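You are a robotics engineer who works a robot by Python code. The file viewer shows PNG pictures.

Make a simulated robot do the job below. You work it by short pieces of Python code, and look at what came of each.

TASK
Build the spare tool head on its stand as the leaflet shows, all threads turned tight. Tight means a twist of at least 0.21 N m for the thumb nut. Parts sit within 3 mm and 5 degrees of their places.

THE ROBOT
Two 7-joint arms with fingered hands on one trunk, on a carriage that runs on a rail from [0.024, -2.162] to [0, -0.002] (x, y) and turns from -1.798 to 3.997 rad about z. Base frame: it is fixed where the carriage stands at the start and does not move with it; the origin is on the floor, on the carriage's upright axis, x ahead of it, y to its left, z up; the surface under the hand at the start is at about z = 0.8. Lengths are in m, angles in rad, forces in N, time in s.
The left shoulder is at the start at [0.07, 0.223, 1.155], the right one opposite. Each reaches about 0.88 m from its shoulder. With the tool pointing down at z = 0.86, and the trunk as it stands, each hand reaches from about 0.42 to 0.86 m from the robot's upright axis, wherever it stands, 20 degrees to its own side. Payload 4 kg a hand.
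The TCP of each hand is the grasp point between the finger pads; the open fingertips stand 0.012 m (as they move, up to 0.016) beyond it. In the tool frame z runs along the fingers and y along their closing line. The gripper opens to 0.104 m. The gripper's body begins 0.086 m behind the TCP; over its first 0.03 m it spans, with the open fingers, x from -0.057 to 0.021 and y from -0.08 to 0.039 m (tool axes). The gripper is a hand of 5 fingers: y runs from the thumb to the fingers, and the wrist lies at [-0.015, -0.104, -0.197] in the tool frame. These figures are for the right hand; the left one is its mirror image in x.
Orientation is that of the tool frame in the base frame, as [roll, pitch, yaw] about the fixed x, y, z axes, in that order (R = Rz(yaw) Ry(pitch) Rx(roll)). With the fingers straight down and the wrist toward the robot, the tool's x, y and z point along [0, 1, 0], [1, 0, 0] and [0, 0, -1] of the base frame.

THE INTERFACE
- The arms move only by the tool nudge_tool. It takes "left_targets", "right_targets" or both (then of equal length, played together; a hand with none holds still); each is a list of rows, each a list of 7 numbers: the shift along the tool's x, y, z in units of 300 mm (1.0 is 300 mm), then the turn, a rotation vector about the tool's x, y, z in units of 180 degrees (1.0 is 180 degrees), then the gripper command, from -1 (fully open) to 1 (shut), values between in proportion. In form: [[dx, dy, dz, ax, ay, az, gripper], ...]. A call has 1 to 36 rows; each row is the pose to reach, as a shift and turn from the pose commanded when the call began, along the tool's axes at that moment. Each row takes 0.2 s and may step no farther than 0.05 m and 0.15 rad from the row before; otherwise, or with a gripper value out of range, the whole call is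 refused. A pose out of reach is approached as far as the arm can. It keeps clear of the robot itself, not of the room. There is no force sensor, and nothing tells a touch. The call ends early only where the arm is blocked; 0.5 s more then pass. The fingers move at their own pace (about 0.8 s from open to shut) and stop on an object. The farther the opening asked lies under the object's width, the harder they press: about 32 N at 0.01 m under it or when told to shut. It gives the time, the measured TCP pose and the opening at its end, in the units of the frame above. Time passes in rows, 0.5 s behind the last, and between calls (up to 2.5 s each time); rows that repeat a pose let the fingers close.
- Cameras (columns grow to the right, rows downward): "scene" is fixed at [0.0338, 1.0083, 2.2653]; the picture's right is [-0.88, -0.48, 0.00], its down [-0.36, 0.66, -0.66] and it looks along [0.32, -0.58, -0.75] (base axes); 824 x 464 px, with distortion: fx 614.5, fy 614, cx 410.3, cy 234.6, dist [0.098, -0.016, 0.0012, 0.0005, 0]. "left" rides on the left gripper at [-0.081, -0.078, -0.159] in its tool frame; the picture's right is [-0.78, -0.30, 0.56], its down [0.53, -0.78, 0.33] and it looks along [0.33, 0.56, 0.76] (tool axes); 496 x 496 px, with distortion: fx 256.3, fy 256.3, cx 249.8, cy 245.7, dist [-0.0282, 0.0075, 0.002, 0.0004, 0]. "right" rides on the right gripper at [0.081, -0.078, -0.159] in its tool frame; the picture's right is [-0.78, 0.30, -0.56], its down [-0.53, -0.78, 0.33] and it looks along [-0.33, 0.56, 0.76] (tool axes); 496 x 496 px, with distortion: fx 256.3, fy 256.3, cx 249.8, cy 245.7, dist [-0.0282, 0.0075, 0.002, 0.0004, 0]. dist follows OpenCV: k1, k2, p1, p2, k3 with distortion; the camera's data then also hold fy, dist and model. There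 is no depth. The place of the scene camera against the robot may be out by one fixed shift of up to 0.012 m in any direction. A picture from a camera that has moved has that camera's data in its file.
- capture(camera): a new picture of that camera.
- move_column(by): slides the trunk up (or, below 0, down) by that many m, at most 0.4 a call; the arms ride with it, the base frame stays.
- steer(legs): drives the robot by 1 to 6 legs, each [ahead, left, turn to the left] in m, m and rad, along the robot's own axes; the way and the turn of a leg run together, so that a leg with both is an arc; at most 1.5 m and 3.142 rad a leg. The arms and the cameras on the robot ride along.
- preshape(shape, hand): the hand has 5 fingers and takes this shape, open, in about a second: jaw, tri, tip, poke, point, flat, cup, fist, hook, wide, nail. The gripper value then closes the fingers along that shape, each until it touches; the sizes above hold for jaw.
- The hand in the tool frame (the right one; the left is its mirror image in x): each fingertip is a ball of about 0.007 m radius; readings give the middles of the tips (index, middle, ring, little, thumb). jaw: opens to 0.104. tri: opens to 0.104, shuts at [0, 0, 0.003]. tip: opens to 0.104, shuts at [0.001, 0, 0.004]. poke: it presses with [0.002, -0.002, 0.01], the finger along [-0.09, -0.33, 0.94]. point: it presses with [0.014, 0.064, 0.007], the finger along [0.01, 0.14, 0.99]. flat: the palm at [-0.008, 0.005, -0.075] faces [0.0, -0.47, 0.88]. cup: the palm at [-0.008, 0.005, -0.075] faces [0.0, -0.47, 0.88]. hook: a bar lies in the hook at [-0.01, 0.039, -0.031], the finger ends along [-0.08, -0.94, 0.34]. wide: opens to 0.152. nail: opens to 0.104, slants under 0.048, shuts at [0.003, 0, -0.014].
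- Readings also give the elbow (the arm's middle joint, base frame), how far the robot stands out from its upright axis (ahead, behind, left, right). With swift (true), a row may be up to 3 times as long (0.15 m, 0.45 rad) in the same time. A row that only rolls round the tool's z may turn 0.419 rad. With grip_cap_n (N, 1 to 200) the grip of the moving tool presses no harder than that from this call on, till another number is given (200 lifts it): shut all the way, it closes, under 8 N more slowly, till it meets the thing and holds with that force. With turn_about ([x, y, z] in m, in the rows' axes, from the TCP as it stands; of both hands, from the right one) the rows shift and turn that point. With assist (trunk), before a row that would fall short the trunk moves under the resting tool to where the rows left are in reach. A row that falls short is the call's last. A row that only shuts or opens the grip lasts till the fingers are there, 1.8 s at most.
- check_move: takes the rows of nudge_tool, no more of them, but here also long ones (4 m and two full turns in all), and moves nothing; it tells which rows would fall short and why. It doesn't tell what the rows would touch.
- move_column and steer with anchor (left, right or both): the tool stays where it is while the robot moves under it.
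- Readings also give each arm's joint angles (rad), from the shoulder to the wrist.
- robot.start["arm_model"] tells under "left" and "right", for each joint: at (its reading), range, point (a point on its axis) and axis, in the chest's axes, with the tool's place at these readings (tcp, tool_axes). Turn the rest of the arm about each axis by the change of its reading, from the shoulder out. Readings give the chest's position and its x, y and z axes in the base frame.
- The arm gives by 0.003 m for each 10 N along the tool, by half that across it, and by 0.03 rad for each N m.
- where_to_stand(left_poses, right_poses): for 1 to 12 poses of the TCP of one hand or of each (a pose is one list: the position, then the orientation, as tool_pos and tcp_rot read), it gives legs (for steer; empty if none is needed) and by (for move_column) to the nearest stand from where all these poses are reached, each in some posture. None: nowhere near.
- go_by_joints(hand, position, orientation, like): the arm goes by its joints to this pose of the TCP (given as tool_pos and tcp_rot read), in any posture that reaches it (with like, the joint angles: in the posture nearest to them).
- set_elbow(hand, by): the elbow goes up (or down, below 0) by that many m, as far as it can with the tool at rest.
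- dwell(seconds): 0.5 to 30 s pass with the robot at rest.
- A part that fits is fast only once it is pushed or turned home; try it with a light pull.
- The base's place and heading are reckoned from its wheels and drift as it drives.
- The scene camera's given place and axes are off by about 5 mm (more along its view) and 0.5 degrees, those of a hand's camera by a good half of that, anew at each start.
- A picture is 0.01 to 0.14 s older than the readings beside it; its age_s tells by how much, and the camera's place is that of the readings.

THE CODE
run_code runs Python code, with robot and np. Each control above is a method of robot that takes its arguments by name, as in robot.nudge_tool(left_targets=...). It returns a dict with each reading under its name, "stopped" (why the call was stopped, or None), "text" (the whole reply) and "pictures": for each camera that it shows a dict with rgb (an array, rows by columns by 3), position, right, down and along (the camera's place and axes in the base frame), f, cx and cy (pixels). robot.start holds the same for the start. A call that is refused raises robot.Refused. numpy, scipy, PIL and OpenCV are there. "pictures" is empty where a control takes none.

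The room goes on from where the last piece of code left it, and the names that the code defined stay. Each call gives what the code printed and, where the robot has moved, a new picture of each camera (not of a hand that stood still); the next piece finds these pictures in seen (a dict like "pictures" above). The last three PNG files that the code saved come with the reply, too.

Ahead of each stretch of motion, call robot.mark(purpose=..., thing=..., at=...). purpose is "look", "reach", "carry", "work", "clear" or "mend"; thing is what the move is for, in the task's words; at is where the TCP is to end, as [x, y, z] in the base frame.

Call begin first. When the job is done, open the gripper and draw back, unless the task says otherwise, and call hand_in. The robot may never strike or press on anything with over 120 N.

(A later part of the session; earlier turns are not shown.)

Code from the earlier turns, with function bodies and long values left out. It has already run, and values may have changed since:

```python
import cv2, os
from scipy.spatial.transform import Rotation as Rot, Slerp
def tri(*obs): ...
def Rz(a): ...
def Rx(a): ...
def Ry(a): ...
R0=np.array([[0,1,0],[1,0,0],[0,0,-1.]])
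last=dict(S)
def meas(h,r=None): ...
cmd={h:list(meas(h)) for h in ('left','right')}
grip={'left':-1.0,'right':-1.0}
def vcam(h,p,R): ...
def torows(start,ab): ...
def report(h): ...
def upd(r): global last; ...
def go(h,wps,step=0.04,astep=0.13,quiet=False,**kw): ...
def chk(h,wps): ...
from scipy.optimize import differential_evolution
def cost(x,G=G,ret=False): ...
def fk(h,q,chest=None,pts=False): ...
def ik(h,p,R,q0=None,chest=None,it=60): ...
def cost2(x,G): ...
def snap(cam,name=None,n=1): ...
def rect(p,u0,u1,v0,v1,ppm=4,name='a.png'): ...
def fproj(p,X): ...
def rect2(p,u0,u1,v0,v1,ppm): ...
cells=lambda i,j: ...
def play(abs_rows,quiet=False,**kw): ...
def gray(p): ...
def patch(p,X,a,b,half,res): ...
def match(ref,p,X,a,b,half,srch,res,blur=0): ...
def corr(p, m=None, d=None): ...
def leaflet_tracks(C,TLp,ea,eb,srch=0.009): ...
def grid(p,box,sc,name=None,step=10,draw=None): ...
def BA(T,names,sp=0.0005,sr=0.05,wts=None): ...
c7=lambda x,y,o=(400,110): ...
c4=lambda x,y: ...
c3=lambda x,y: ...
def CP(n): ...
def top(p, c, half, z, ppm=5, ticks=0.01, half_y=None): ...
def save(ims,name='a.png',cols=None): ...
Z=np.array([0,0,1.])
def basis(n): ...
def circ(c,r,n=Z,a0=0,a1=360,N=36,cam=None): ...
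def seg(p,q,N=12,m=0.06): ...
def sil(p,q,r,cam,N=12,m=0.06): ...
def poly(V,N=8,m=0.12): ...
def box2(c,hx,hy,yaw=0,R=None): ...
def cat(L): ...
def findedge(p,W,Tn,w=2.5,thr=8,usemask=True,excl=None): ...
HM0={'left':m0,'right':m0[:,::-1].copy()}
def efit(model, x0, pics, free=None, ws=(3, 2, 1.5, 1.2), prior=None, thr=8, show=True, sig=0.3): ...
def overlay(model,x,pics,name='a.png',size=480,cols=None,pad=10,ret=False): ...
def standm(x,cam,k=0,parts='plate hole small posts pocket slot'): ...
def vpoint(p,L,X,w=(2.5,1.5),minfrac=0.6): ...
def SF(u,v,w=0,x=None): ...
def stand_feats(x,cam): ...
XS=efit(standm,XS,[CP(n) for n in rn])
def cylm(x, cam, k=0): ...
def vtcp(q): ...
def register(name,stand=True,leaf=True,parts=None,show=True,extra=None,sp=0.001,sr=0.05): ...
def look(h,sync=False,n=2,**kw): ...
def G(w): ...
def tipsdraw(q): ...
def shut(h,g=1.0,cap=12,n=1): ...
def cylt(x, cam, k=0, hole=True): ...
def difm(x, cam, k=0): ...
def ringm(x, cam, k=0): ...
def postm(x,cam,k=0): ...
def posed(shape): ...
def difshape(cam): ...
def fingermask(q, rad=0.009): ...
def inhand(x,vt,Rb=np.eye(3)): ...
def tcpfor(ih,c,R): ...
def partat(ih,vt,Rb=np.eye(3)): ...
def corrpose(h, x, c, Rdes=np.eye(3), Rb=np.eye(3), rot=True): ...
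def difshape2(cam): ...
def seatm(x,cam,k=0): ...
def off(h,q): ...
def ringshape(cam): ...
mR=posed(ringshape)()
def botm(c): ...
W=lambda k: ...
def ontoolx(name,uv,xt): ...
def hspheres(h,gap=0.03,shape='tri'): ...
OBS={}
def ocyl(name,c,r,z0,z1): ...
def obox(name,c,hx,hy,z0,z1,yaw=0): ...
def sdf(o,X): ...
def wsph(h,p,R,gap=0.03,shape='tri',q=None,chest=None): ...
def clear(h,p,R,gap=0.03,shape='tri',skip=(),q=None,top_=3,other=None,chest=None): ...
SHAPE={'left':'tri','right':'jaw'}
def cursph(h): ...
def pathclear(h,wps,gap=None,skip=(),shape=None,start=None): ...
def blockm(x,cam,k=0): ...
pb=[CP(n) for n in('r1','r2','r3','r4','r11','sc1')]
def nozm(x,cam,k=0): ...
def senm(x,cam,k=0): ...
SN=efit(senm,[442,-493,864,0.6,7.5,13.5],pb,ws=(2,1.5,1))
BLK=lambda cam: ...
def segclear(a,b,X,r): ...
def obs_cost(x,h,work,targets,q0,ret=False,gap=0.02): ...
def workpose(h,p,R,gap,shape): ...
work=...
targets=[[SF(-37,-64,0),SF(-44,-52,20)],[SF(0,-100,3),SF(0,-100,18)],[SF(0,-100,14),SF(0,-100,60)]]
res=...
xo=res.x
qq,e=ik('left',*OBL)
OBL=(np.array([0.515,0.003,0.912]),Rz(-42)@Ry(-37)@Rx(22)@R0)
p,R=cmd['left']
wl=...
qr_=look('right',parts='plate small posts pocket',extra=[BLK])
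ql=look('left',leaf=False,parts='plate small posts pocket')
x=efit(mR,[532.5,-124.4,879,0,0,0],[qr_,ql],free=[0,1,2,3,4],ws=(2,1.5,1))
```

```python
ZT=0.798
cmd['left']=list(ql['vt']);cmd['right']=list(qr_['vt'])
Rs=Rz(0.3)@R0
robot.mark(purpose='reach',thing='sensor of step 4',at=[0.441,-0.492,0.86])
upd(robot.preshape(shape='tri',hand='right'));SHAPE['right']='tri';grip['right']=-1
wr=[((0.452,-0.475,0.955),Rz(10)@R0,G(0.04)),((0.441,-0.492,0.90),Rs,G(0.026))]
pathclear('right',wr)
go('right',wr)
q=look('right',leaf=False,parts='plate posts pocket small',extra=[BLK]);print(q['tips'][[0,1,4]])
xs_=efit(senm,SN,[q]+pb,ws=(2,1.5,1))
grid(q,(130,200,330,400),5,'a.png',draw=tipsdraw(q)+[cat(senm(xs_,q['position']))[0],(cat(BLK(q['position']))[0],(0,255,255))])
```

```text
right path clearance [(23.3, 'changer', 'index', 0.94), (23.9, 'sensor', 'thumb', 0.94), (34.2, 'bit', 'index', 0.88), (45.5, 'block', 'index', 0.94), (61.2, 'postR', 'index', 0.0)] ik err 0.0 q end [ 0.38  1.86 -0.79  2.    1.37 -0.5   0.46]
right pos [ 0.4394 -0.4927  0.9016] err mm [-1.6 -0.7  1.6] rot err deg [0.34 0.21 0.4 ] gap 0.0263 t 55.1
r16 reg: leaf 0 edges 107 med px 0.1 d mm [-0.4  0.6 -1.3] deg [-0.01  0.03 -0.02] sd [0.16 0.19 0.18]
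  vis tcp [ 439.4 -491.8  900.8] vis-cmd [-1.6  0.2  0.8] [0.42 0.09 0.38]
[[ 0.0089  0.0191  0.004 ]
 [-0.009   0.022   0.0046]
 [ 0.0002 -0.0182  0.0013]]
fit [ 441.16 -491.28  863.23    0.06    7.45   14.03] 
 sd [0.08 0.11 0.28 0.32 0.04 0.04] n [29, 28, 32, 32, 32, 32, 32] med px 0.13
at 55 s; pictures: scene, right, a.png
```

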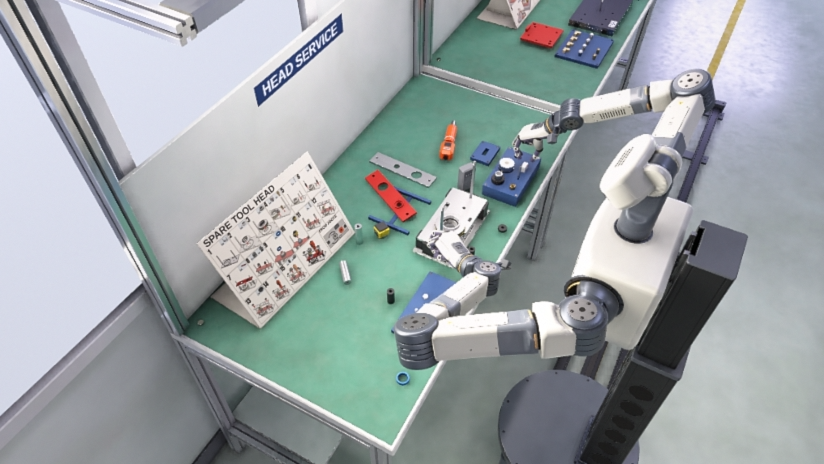

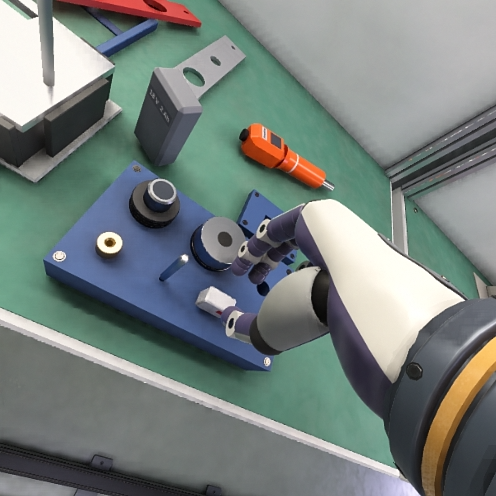

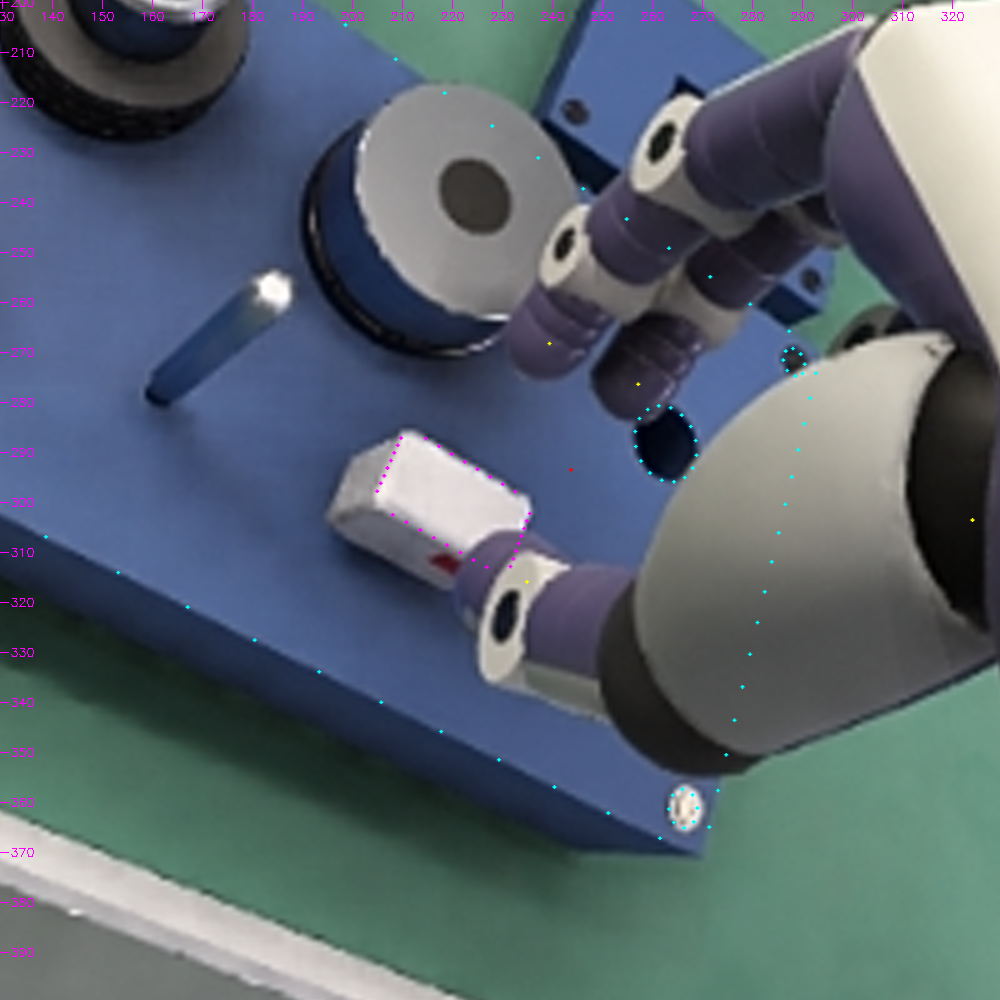

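```python
pb=[CP(n) for n in('r2','r3','r4','r16','sc1')]
print(tri((CP('r3'),(179,353)),(q,(224.5,238.5)),(CP('sc1'),c7(748,369))),tri((CP('r4'),(198,326.5)),(q,(164,192.5)),(CP('sc1'),c7(691,440))))
CH=efit(nozm,[497,-469,864,24,8],pb,ws=(3,2,1.5,1))
LN=efit(nozm,[496.5,-395.5,876,11,8],pb,ws=(3,2,1.5,1))
print('bit',tri((CP('r4'),(167,393)),(CP('r2'),(183.4,380.3)),(q,(184.5,257.3)),(CP('sc1'),c7(843,398))))
save(overlay(nozm,CH,pb[1:],ret=True,size=450)+overlay(nozm,LN,pb[1:],ret=True,size=450,pad=18),'a.png',4)
ocyl('changer',CH[:2]/1e3,0.025,0.84,CH[2]/1e3)
pg=np.array([0.4408,-0.4925,0.8605])
print(clear('right',pg,Rs,0.026,'tri'))
```

```text
(array([ 0.4949, -0.47  ,  0.8656]), [array([ 1.1, -0.6]), array([-0.5,  0.7]), array([0.3, 0.1])]) (array([ 0.4954, -0.4014,  0.8748]), [array([0.4, 1.2]), array([ 0.1, -1.9]), array([0.2, 0.4])])
fit [ 496.16 -470.52  864.72   24.43    7.84] 
 sd [0.15 0.1  0.27 0.05 0.07] n [18, 36, 27, 34, 36] med px 0.15
fit [ 497.06 -398.97  872.28   10.1    10.01] 
 sd [0.13 0.05 0.23 0.05 0.07] n [36, 35, 34, 36, 36] med px 0.28
bit (array([ 0.4404, -0.4403,  0.8966]), [array([ 0.5, -0.4]), array([-0.1, -0.4]), array([-0.6,  1.4]), array([-0. , -0.2])])
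[(1.4, 'changer', 'index'), (3.2, 'sensor', 'thumb'), (6.0, 'block', 'index')]
at 55 s; pictures: a.png
```

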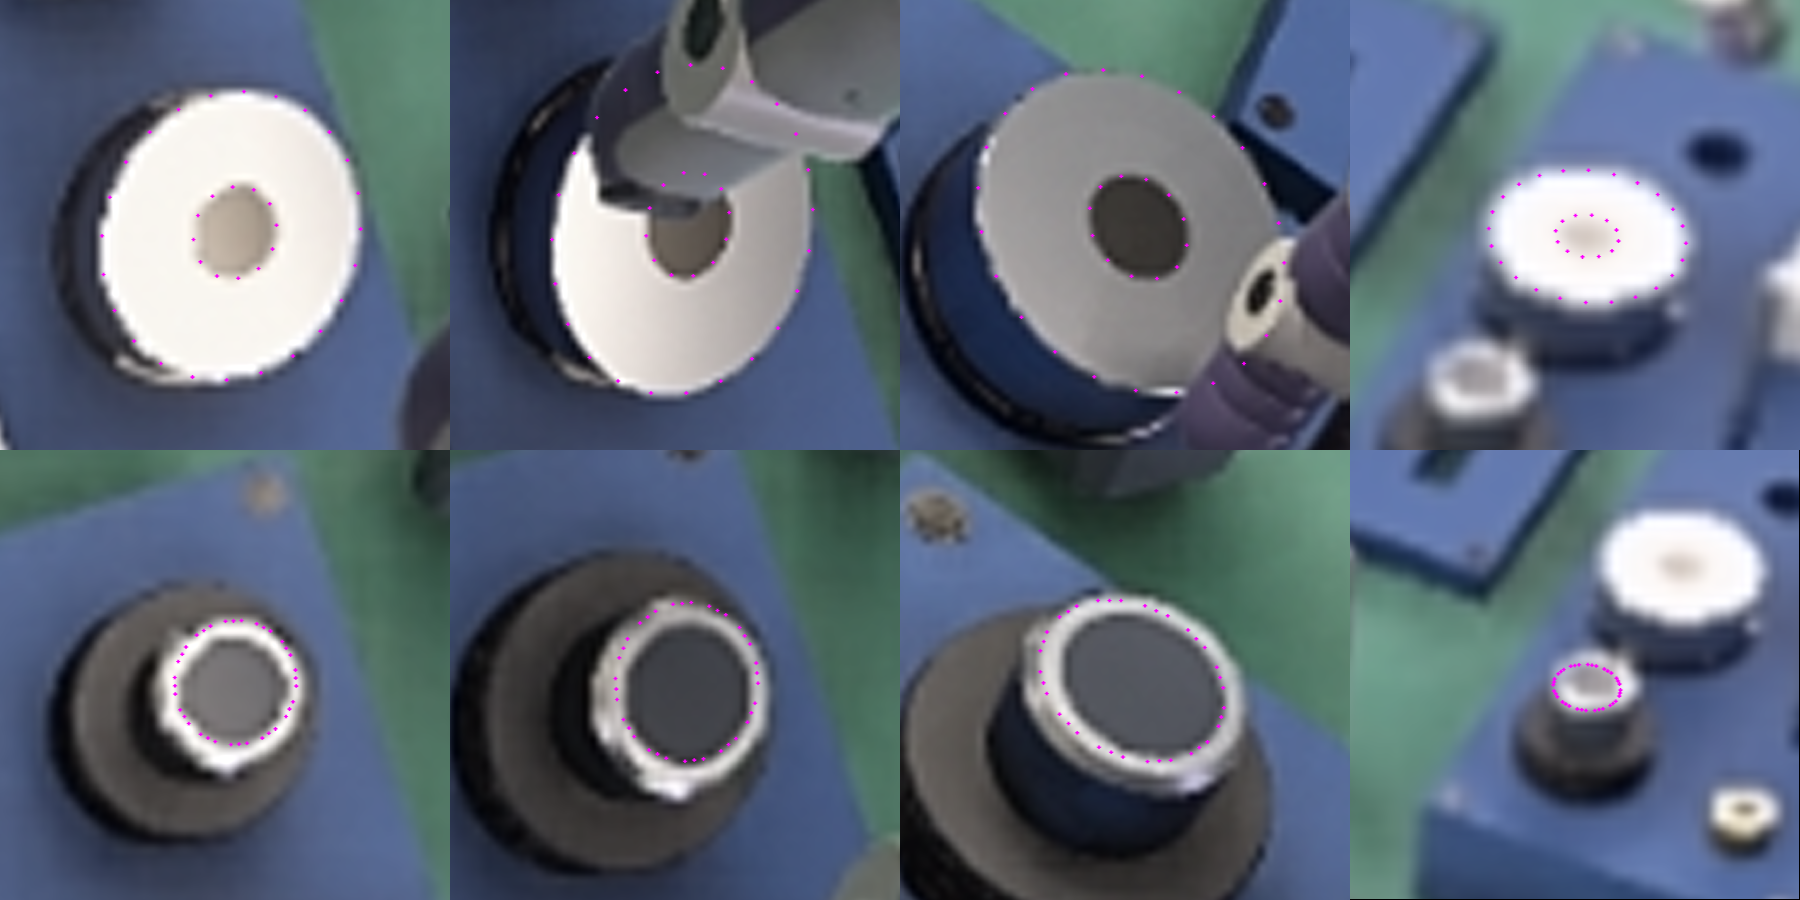

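```python
def truecmd(h,q,p,R):
    # command that should give the true pose p,R, from the offset seen in picture q
    v,Rv=q['vt'];c0,Rc=q['cmd'];return np.array(p)-(v-c0),(Rc@Rv.T)@R
pg,Rg=truecmd('right',q,[0.4408,-0.4922,0.862],Rs)
go('right',[(pg+Z*0.02,Rg,G(0.024)),(pg,Rg,None,0.01)])
q=look('right',leaf=False,parts='plate posts pocket small',extra=[BLK])
ims=[grid(q,(190,230,300,350),6,draw=tipsdraw(q))]
shut('right',1.0,10)
q=look('right',leaf=False,parts='plate posts pocket small',extra=[BLK])
ims+=[grid(q,(190,230,300,350),6,draw=tipsdraw(q)+[cat(senm(xs_,q['position']))[0]])]
save(ims)
```

```text
right pos [ 0.4437 -0.4935  0.8645] err mm [ 1.3 -1.1  3.3] rot err deg [ 0.25 -0.29  0.32] gap 0.0249 t 56.0
r17 reg: leaf 0 edges 89 med px 0.13 d mm [-0.8  0.1 -0.1] deg [ 0.05  0.   -0.08] sd [0.13 0.17 0.15]
  vis tcp [ 442.6 -493.3  864.3] vis-cmd [ 0.2 -0.9  3.1] [ 0.33 -0.18  0.33]
right pos [ 0.4423 -0.4942  0.8619] err mm [-0.1 -1.8  0.7] rot err deg [0.08 0.24 0.38] gap 0.01 t 57.5
[[0.0087, 0.0123, 0.0035], [-0.0078, 0.0119, 0.0037], [-0.0005, -0.0136, 0.0027]]
r18 reg: leaf 0 edges 82 med px 0.08 d mm [0.7 0.4 0. ] deg [ 0.03 -0.02  0.01] sd [0.13 0.17 0.14]
  vis tcp [ 441.6 -492.9  861.6] vis-cmd [-0.7 -0.5  0.5] [0.06 0.18 0.28]
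at 58 s; pictures: scene, right, a.png
```

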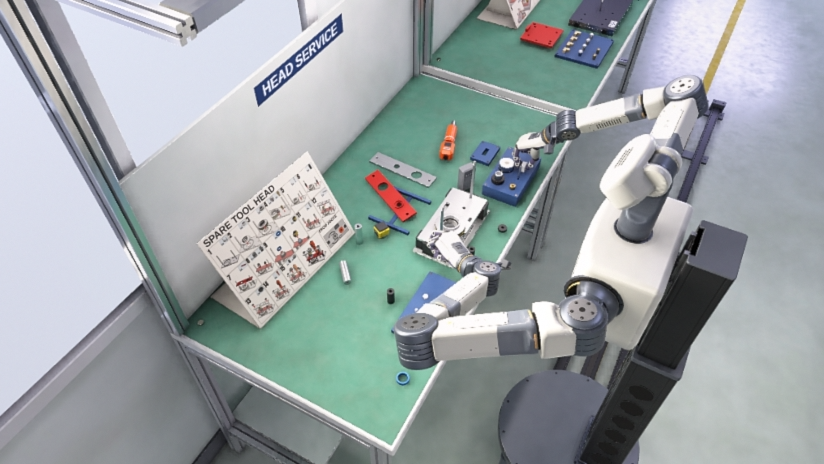

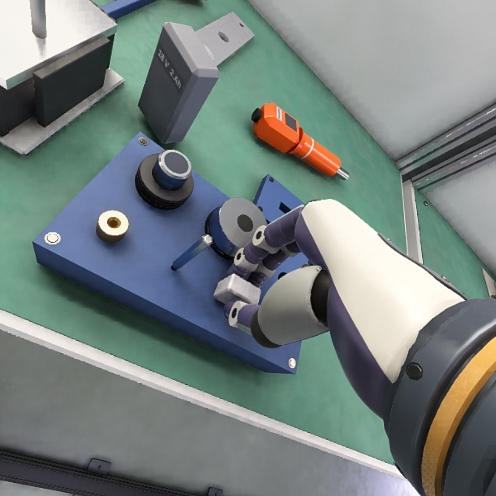

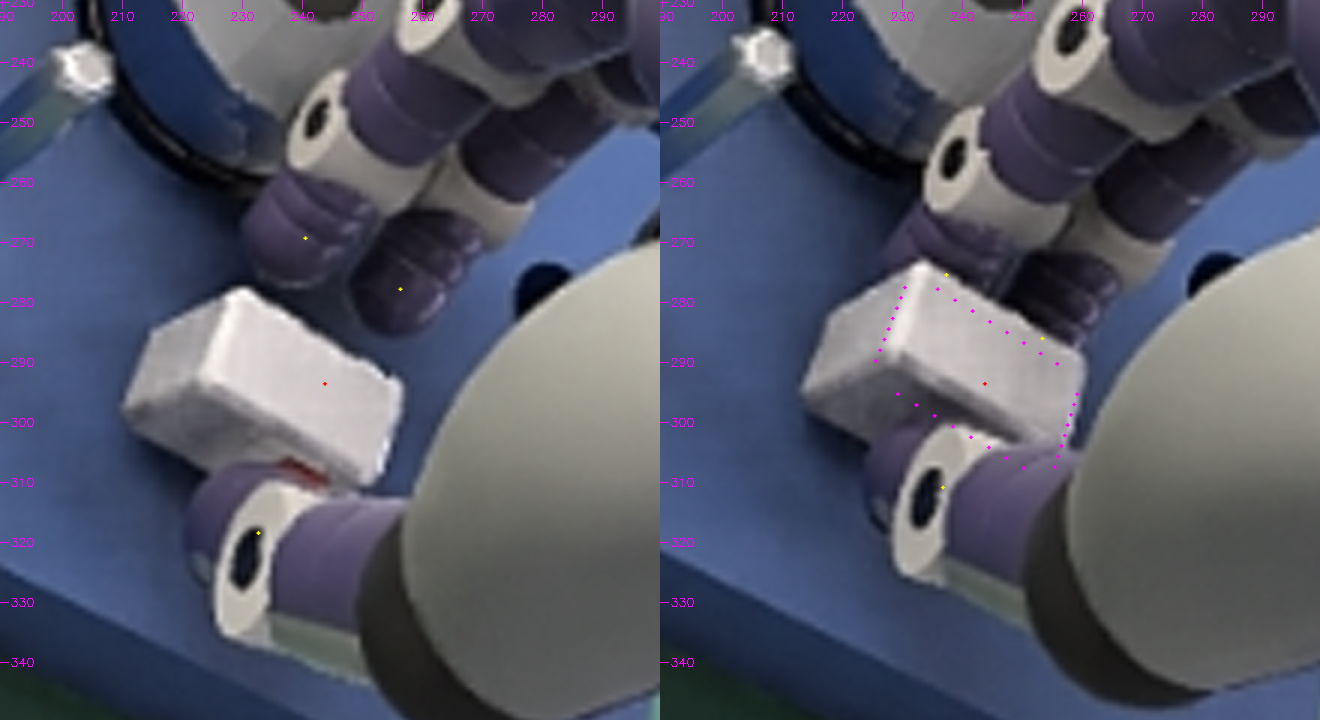

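```python
robot.mark(purpose='carry',thing='sensor of step 4',at=SF(-37,-65,22).tolist())
p,R=cmd['right']
go('right',[(p+Z*0.004,R,None),(p+Z*0.03,R,None,0.009)])
q=look('right',leaf=False,parts='plate posts pocket small',extra=[BLK])
ims=[grid(q,(190,230,300,350),6,draw=tipsdraw(q))]
del OBS['sensor']
wr=[(p+[0,0,0.075],R,None),((0.445,-0.30,0.945),R,None),((0.46,-0.21,0.935),R,None),(SF(-37,-65,48),R,None)]
pathclear('right',wr,gap=0.012)
save(ims)
```

```text
right pos [ 0.4433 -0.4937  0.891 ] err mm [ 0.9 -1.3 -0.2] rot err deg [0.08 0.18 0.32] gap 0.0104 t 58.8
r19 reg: leaf 0 edges 98 med px 0.12 d mm [-0.5  0.  -0.6] deg [ 0.03 -0.   -0.02] sd [0.15 0.18 0.2 ]
  vis tcp [ 442.1 -492.6  891.2] vis-cmd [-0.3 -0.2  0. ] [0.09 0.15 0.27]
right path clearance [(9.7, 'ringlight', 'index', 0.97), (21.2, 'postR', 'little', 0.91), (28.7, 'changer', 'index', 0.0), (30.7, 'bit', 'thumb', 0.21), (34.4, 'stand', 'index', 0.97)] ik err 0.0 q end [ 0.71  0.8  -0.76  2.23  0.6  -1.65  0.96]
at 59 s; pictures: scene, right, a.png
```

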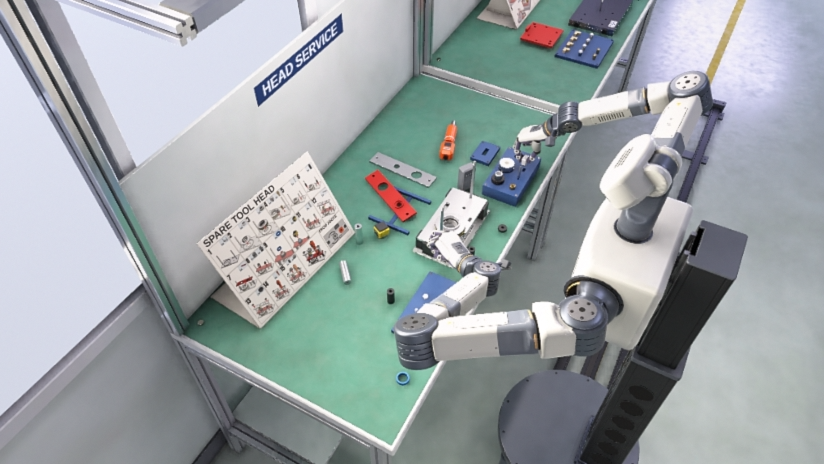

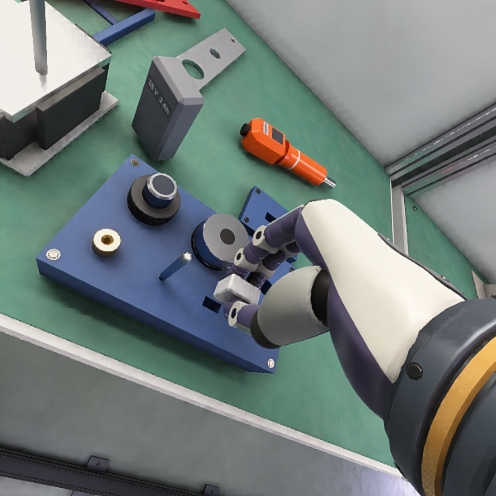

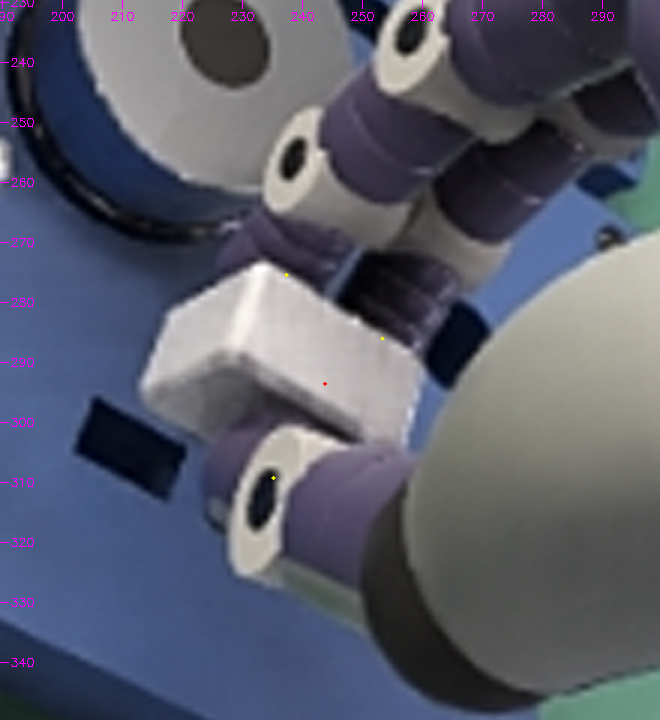

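```python
go('right',wr,step=0.045)
PR='plate small posts slot'
q=look('right',leaf=True,parts=PR);ql=look('left',leaf=False,parts='plate small posts')
def around(p,X,hm=0.03,size=800,draw=None):
    uv=fproj(p,np.array(X)[None])[0];d=np.linalg.norm(np.array(X)-p['position']);dz=(np.array(X)-p['position'])@p['along'];h=int(hm*p['f']/dz*(d/dz)**0.5)
    c=uv.round().astype(int);return grid(p,(c[0]-h,c[1]-h,c[0]+h,c[1]+h),size/(2*h),draw=draw)
PK=lambda k:(cat(standm(XS,k['position'],0,'pocket small'))[0],(0,255,255))
save([around(k,SF(-37,-64,25),0.04,900,[PK(k)]) for k in(q,ql)])
```

```text
right pos [ 0.4968 -0.1903  0.9034] err mm [ 0.6 -0.5  0.1] rot err deg [0.02 0.18 0.38] gap 0.0104 t 61.5
r20 reg: leaf 0 edges 95 med px 0.14 d mm [0.4 0.6 0.4] deg [0.07 0.02 0.02] sd [0.17 0.15 0.22]
  vis tcp [ 495.  -189.8  903.6] vis-cmd [-1.2  0.1  0.3] [0.06 0.31 0.32]
l24 reg: leaf 0 edges 116 med px 0.15 d mm [-1.6  0.4 -1.6] deg [-0.04  0.08  0.01] sd [0.24 0.13 0.23]
  vis tcp [513.2   6.7 908.4] vis-cmd [ 0.2 -0.3 -0.3] [ 0.   -0.04  0.07]
at 61 s; pictures: scene, right, a.png
```

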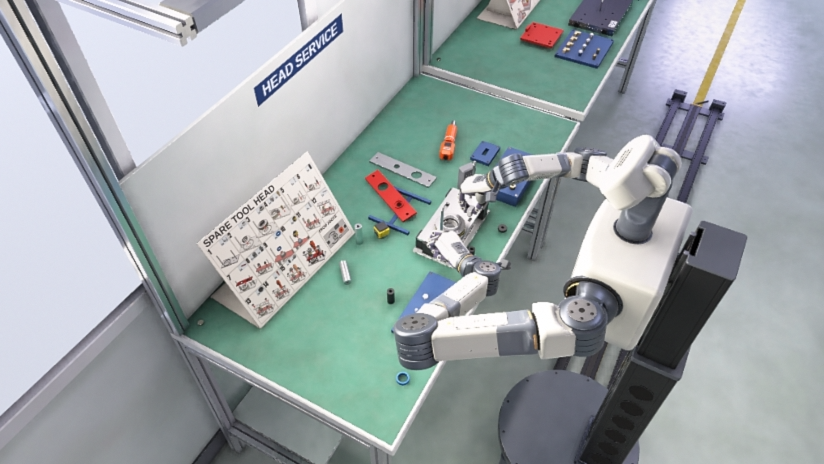

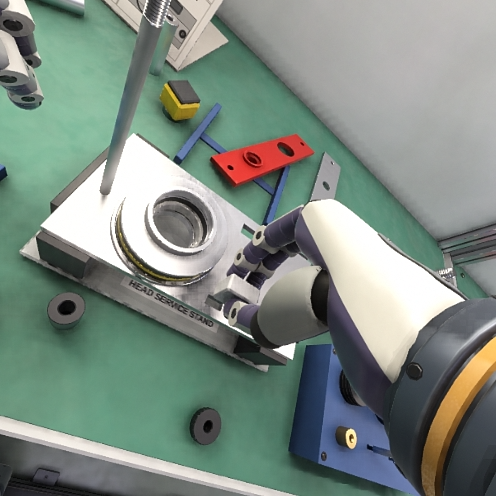

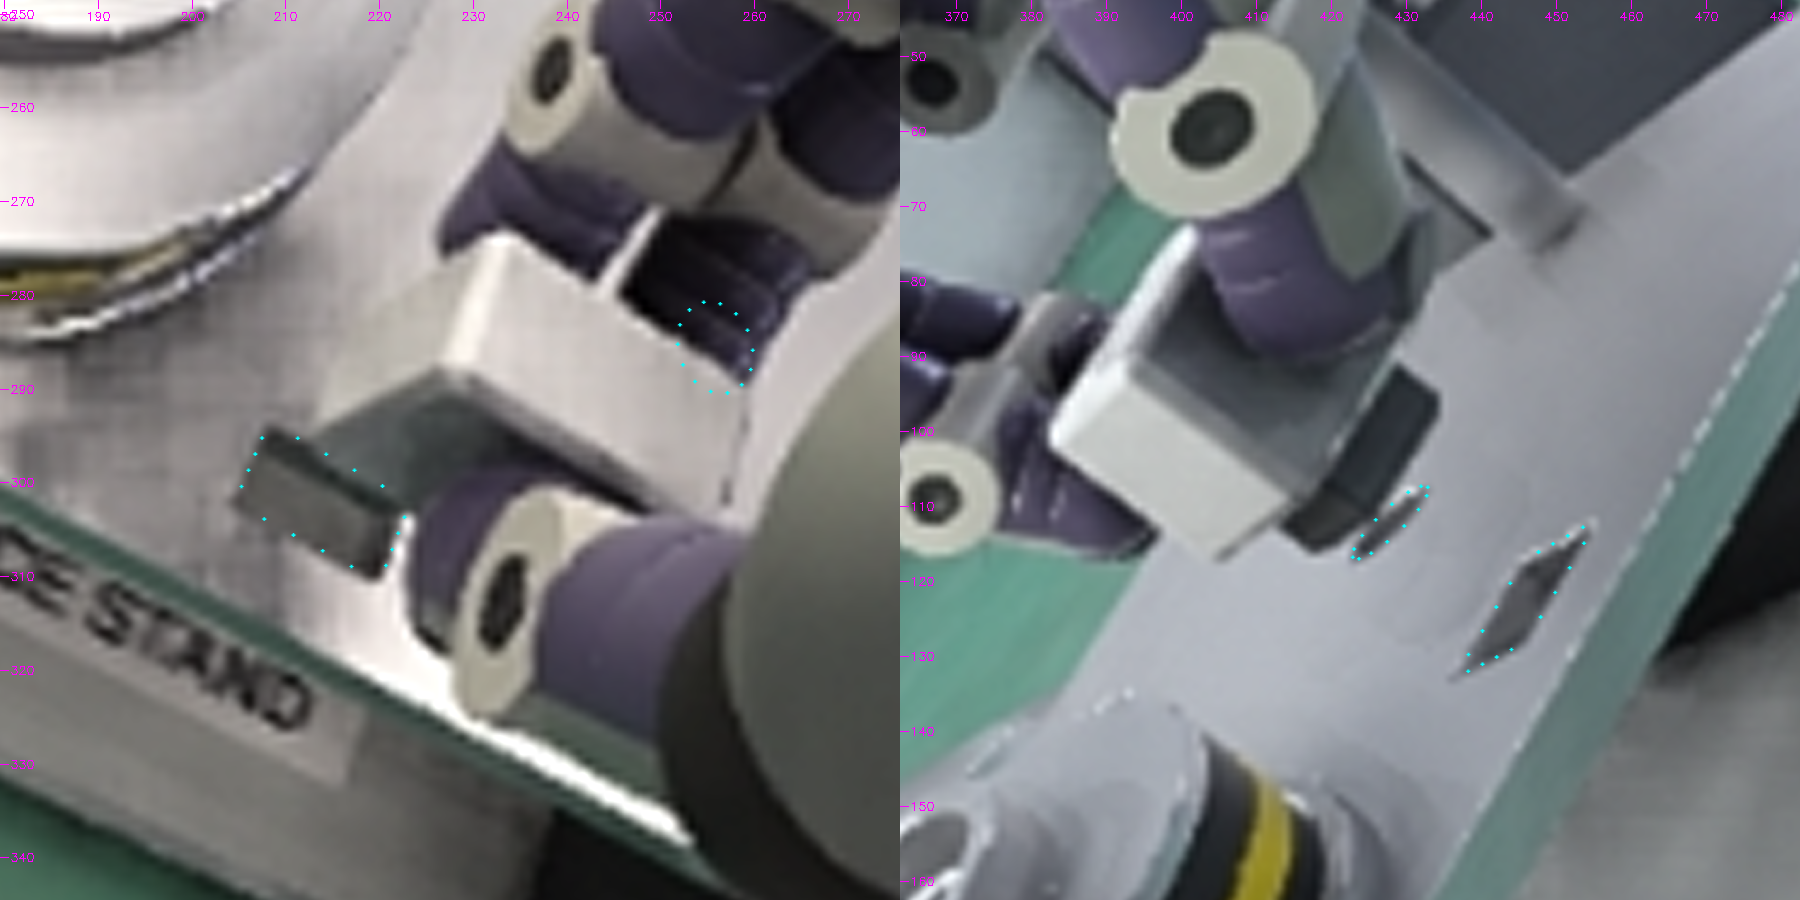

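```python
def boxedges(c,hs,cam,N=6,m=0.15,only=None,skipz=None):
    c=np.array(c,float);hs=np.array(hs,float);L=[]
    for ax_ in range(3):
        a,b=[i for i in range(3) if i!=ax_]
        for sa in(-1,1):
            for sb in(-1,1):
                o=np.zeros(3);o[a]=sa*hs[a];o[b]=sb*hs[b];d=np.zeros(3);d[ax_]=hs[ax_]
                fa=sa*(cam[a]-c[a])>hs[a];fb=sb*(cam[b]-c[b])>hs[b]
                if skipz is not None and b==2 and sb==skipz: continue
                if (fa or fb) and (only is None or (only=='sil' and fa!=fb)): L.append(seg(c+o-d,c+o+d,N,m))
    return L
def frozen(model,x0,pics):
    # visibility decided once, at x0
    return model
def sensor_model(x0,pics):
    R0_=Rot.from_rotvec(np.radians(x0[3:6])).as_matrix();cl=[R0_.T@(p['position']-x0[:3]/1e3) for p in pics]
    def m(x,cam,k=0):
        # origin: centre of the body's underside ; x[6:9] body half x, half y, height ; x[9:12] tab half x, half y, length
        R=Rot.from_rotvec(np.radians(x[3:6])).as_matrix();c=x[:3]/1e3
        L=boxedges(Z*x[8]/2e3,np.array([x[6],x[7],x[8]/2])/1e3,cl[k])
        if pics[k].get('hand')=='left': L+=boxedges(-Z*x[11]/2e3,np.array([x[9],x[10],x[11]/2])/1e3,cl[k],5,0.2,skipz=1)
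        return [(c+W@R.T,Tn@R.T) for W,Tn in L]
    return m
print(tri((q,(228.5,287.5)),(ql,(392.7,90.8))),tri((q,(233,273)),(ql,(382.5,100.3))),tri((q,(212.5,295)),(ql,(414.5,109.5))))
fingermask(q)
x0=np.array([496,-188.5,882,0,6,0,7.5,14,24,3.7,7.6,6]);m=sensor_model(x0,[q,ql])
x=efit(m,x0,[q,ql],ws=(3,2,1.5,1),prior=[5,5,5,8,8,8,.5,.5,1,.7,.7,1.5])
overlay(m,x,[q,ql],size=800,pad=12)
```

```text
(array([ 0.4909, -0.1746,  0.9075]), [array([-0. , -0.1]), array([ 0.1, -0.1])]) (array([ 0.5029, -0.1741,  0.9071]), [array([0.1, 0.2]), array([-0.2,  0.2])]) (array([ 0.4891, -0.1732,  0.886 ]), [array([-0.2, -0.7]), array([ 0.7, -0.6])])
fit [ 496.2  -188.08  883.62    1.23    4.37   -1.01    6.37   13.98   21.72    4.25    7.51    7.53] 
 sd [0.16 0.16 0.11 0.32 0.38 0.54 0.1  0.11 0.12 0.14 0.14 0.13] n [22, 68] med px 0.16
at 61 s; pictures: a.png
```

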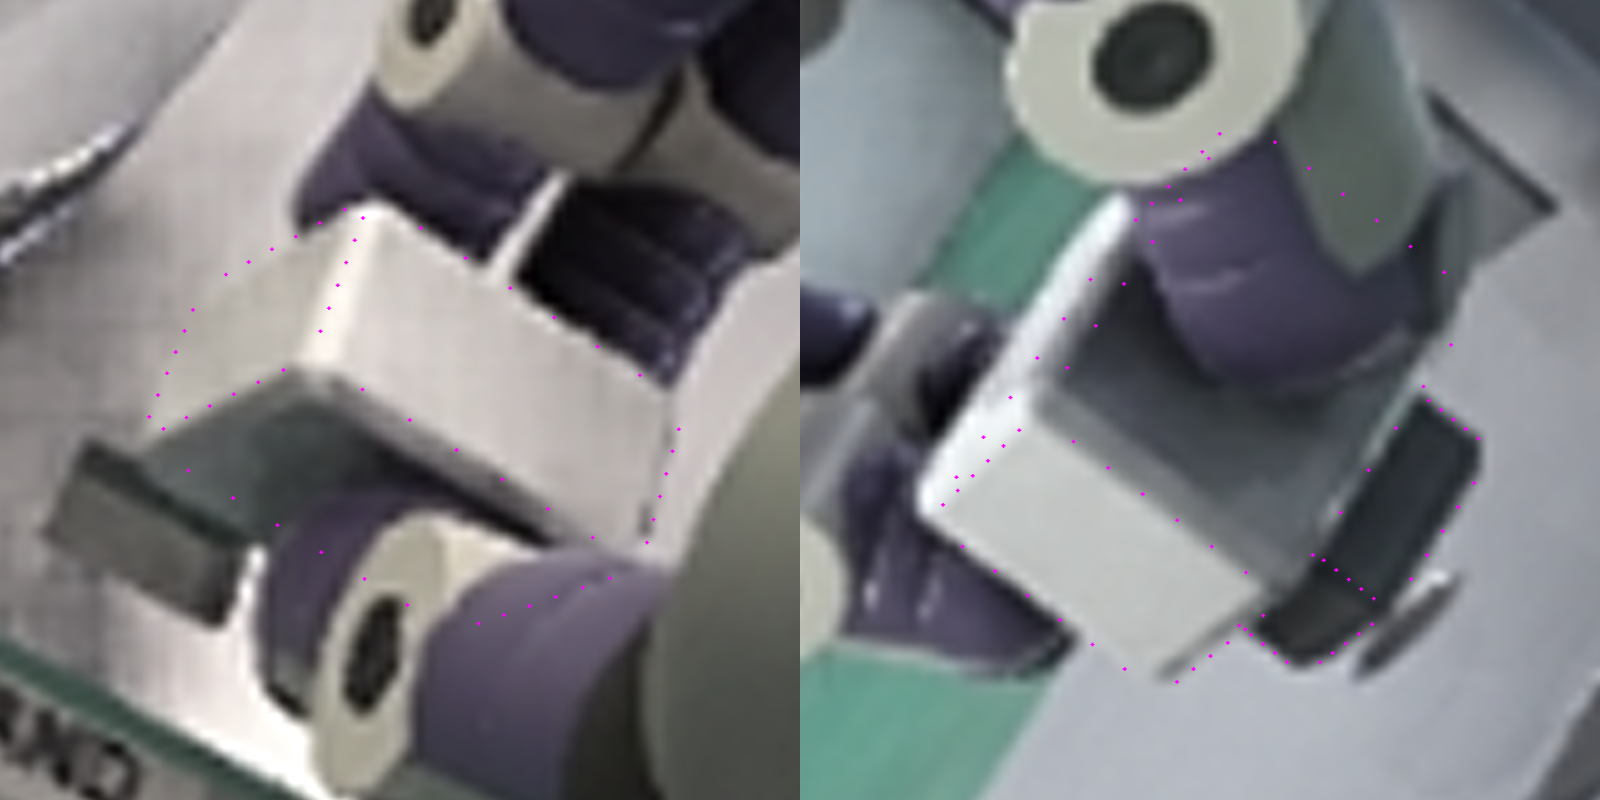

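```python
def chbox(c,hs,ch,cam,N=6,m=0.18,skipz=None):
    c=np.array(c,float);hs=np.array(hs,float);L=[]
    for ax_ in range(3):
        a,b=[i for i in range(3) if i!=ax_]
        for sa in(-1,1):
            for sb in(-1,1):
                if skipz is not None and b==2 and sb==skipz: continue
                d=np.zeros(3);d[ax_]=hs[ax_]
                o1=np.zeros(3);o1[a]=sa*hs[a];o1[b]=sb*(hs[b]-ch);o2=np.zeros(3);o2[a]=sa*(hs[a]-ch);o2[b]=sb*hs[b]
                v=cam-c;hs0=HS0.get('v',hs)
                fa=sa*v[a]>0.02;fb=sb*v[b]>0.02;fc=sa*v[a]+sb*v[b]>0.02
                if fa!=fc and (fa or fc) : L.append(seg(c+o1-d,c+o1+d,N,m))
                if fb!=fc and (fb or fc) : L.append(seg(c+o2-d,c+o2+d,N,m))
                if fa and fb: L.append(seg(c+(o1+o2)/2-d,c+(o1+o2)/2+d,N//2,m))
    return L
HS0={}
def sensor_model(x0,pics):
    R0_=Rot.from_rotvec(np.radians(x0[3:6])).as_matrix();cl=[R0_.T@(p['position']-x0[:3]/1e3) for p in pics]
    def m(x,cam,k=0):
        R=Rot.from_rotvec(np.radians(x[3:6])).as_matrix();c=x[:3]/1e3
        L=chbox(Z*x[8]/2e3,np.array([x[6],x[7],x[8]/2])/1e3,0.0013,cl[k],8)
        if pics[k].get('hand')=='left': L+=chbox(-Z*x[11]/2e3,np.array([x[9],x[10],x[11]/2])/1e3,0.0007,cl[k],6,0.25,skipz=1)
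        return [(c+W@R.T,Tn@R.T) for W,Tn in L]
    return m
x0=np.array([495.6,-187.6,884,1,4.4,0,7.2,14.3,24,4,8,7.5]);m=sensor_model(x0,[q,ql])
x=efit(m,x0,[q,ql],ws=(2,1.5,1),prior=[5,5,5,8,8,8,.5,.5,.7,.4,.4,1])
overlay(m,x,[q,ql],size=800,pad=12)
```

```text
fit [ 495.51 -187.4   883.73    0.71    4.33   -3.51    7.31   13.89   24.43    4.19    8.05    7.52] 
 sd [0.17 0.17 0.1  0.33 0.38 0.63 0.1  0.1  0.11 0.13 0.12 0.11] n [21, 73] med px 0.12
at 61 s; pictures: a.png
```

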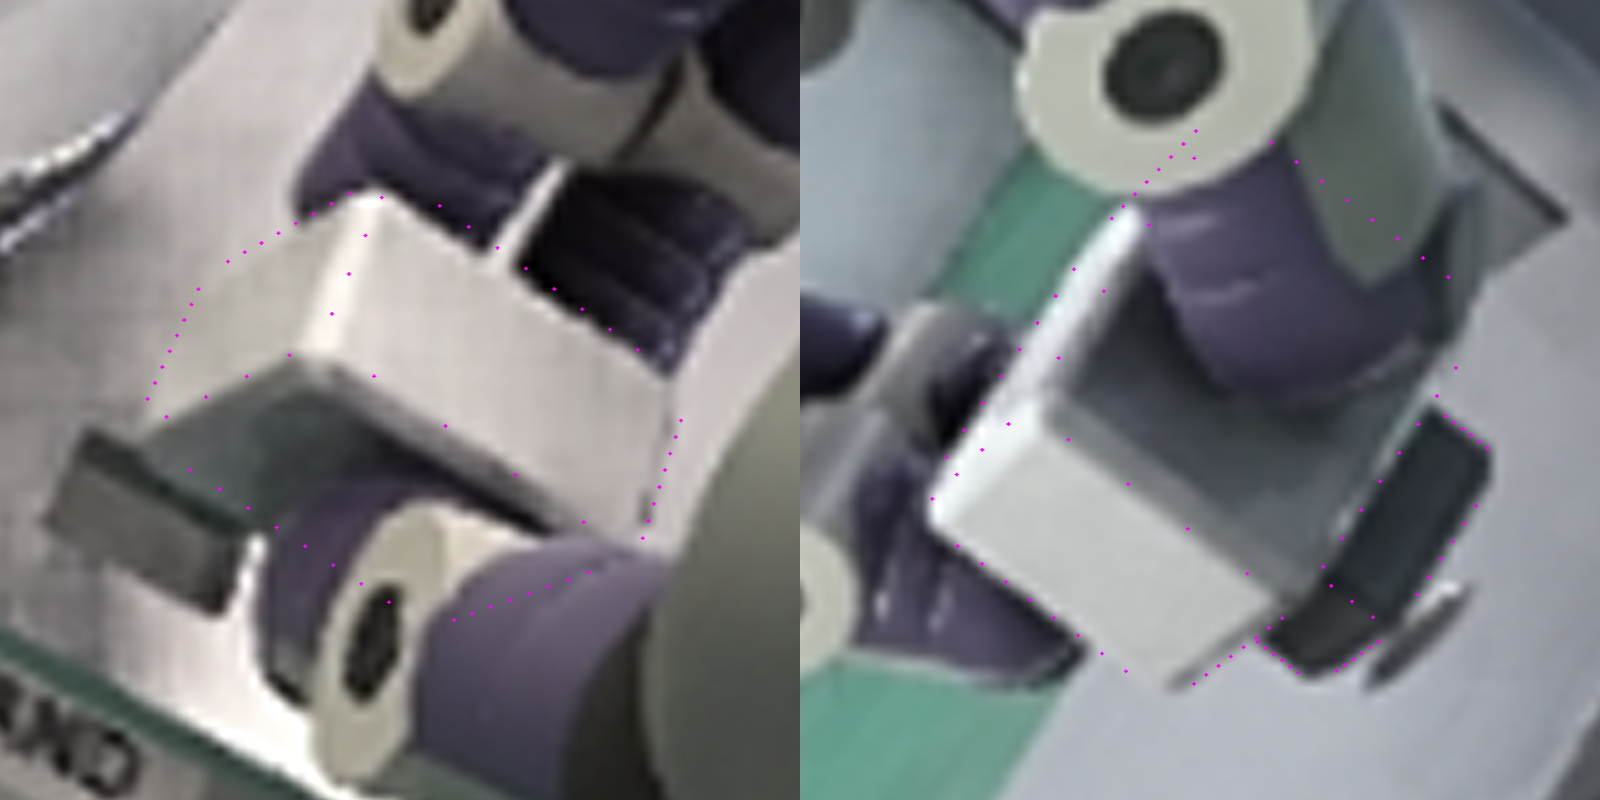

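```python
def pmask(q,*polys):
    m=(HM0[q['hand']].copy() if 'hand' in q else np.zeros(q['rgb'].shape[:2],np.uint8))
    for P in polys: cv2.fillPoly(m,[np.array(P,np.int32)],1)
    q['mask']=m;return q
TH=[(221,303),(228,297),(238,297),(256,302),(262,300),(262,340),(222,330)]
pmask(q,TH);pmask(ql,[(400,71),(405,90),(415,93),(432,86),(440,60),(390,50)])
x0=np.array([495.8,-187.8,884,1,4.4,-1,7.2,14.1,24,4,8,7.5]);m=sensor_model(x0,[q,ql])
x=efit(m,x0,[q,ql],ws=(2,1.5,1),prior=[5,5,5,8,8,8,.3,.3,.5,.3,.3,1])
ims=overlay(m,x,[q,ql],size=600,pad=12,ret=True)
SENS=x.copy();IH=inhand(x,q['vt']);RS=Rz(XS[3])
p1,R1=corrpose('right',x,SF(XS[14],XS[15],11),RS)
print(clear('right',p1-Z*0.011,R1,0.012,'tri'))
go('right',[(p1,R1,None,0.008)])
q=pmask(look('right',leaf=False,parts=PR),TH);ql=look('left',leaf=False,parts='plate small posts')
x0=np.r_[partat(IH,q['vt']),SENS[6:]];m=sensor_model(x0,[q,ql])
x=efit(m,x0,[q,ql],free=range(6),ws=(1.5,1),prior=[1,1,1,1,1,1]+[1]*6);print(x0[:6],SF(XS[14],XS[15]))
save(ims+[around(k,SF(-37,-64,18),0.025,600,[PK(k),cat(m(x,k['position'],i))[0]]) for i,k in enumerate((q,ql))],cols=2)
```

```text
fit [ 495.29 -187.17  883.81    0.97    4.     -3.11    7.07   13.97   24.38    4.16    8.08    7.49] 
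 sd [0.15 0.15 0.09 0.36 0.38 0.6  0.09 0.09 0.1  0.12 0.12 0.11] n [36, 66] med px 0.17
[(4.8, 'ringlight', 'index'), (5.1, 'stand', 'thumb'), (25.9, 'postR', 'little')]
right pos [ 0.4951 -0.1932  0.886 ] err mm [-0.8 -1.9  0.2] rot err deg [0.17 0.2  0.3 ] gap 0.0105 t 62.5
r21 reg: leaf 0 edges 99 med px 0.15 d mm [-0.5  0.5  0.2] deg [0.04 0.03 0.02] sd [0.15 0.15 0.17]
  vis tcp [ 494.7 -191.9  886. ] vis-cmd [-1.2 -0.7  0.2] [0.14 0.36 0.24]
l25 reg: leaf 0 edges 93 med px 0.14 d mm [-1.5  0.2 -1.8] deg [-0.07  0.07  0.03] sd [0.29 0.15 0.27]
  vis tcp [513.    6.4 908.4] vis-cmd [ 0.1 -0.5 -0.2] [-0.03 -0.07  0.08]
fit [ 496.05 -189.14  866.43   -1.38   -1.73   -0.19    7.07   13.97   24.38    4.16    8.08    7.49] 
 sd [0.15 0.15 0.08 0.32 0.3  0.4  0.   0.   0.   0.   0.   0.  ] n [31, 70] med px 0.22
[ 496.2144 -189.5686  866.2107    0.1278    0.0446    0.5046] [ 0.4962 -0.1889  0.8553]
at 63 s; pictures: scene, right, a.png
```

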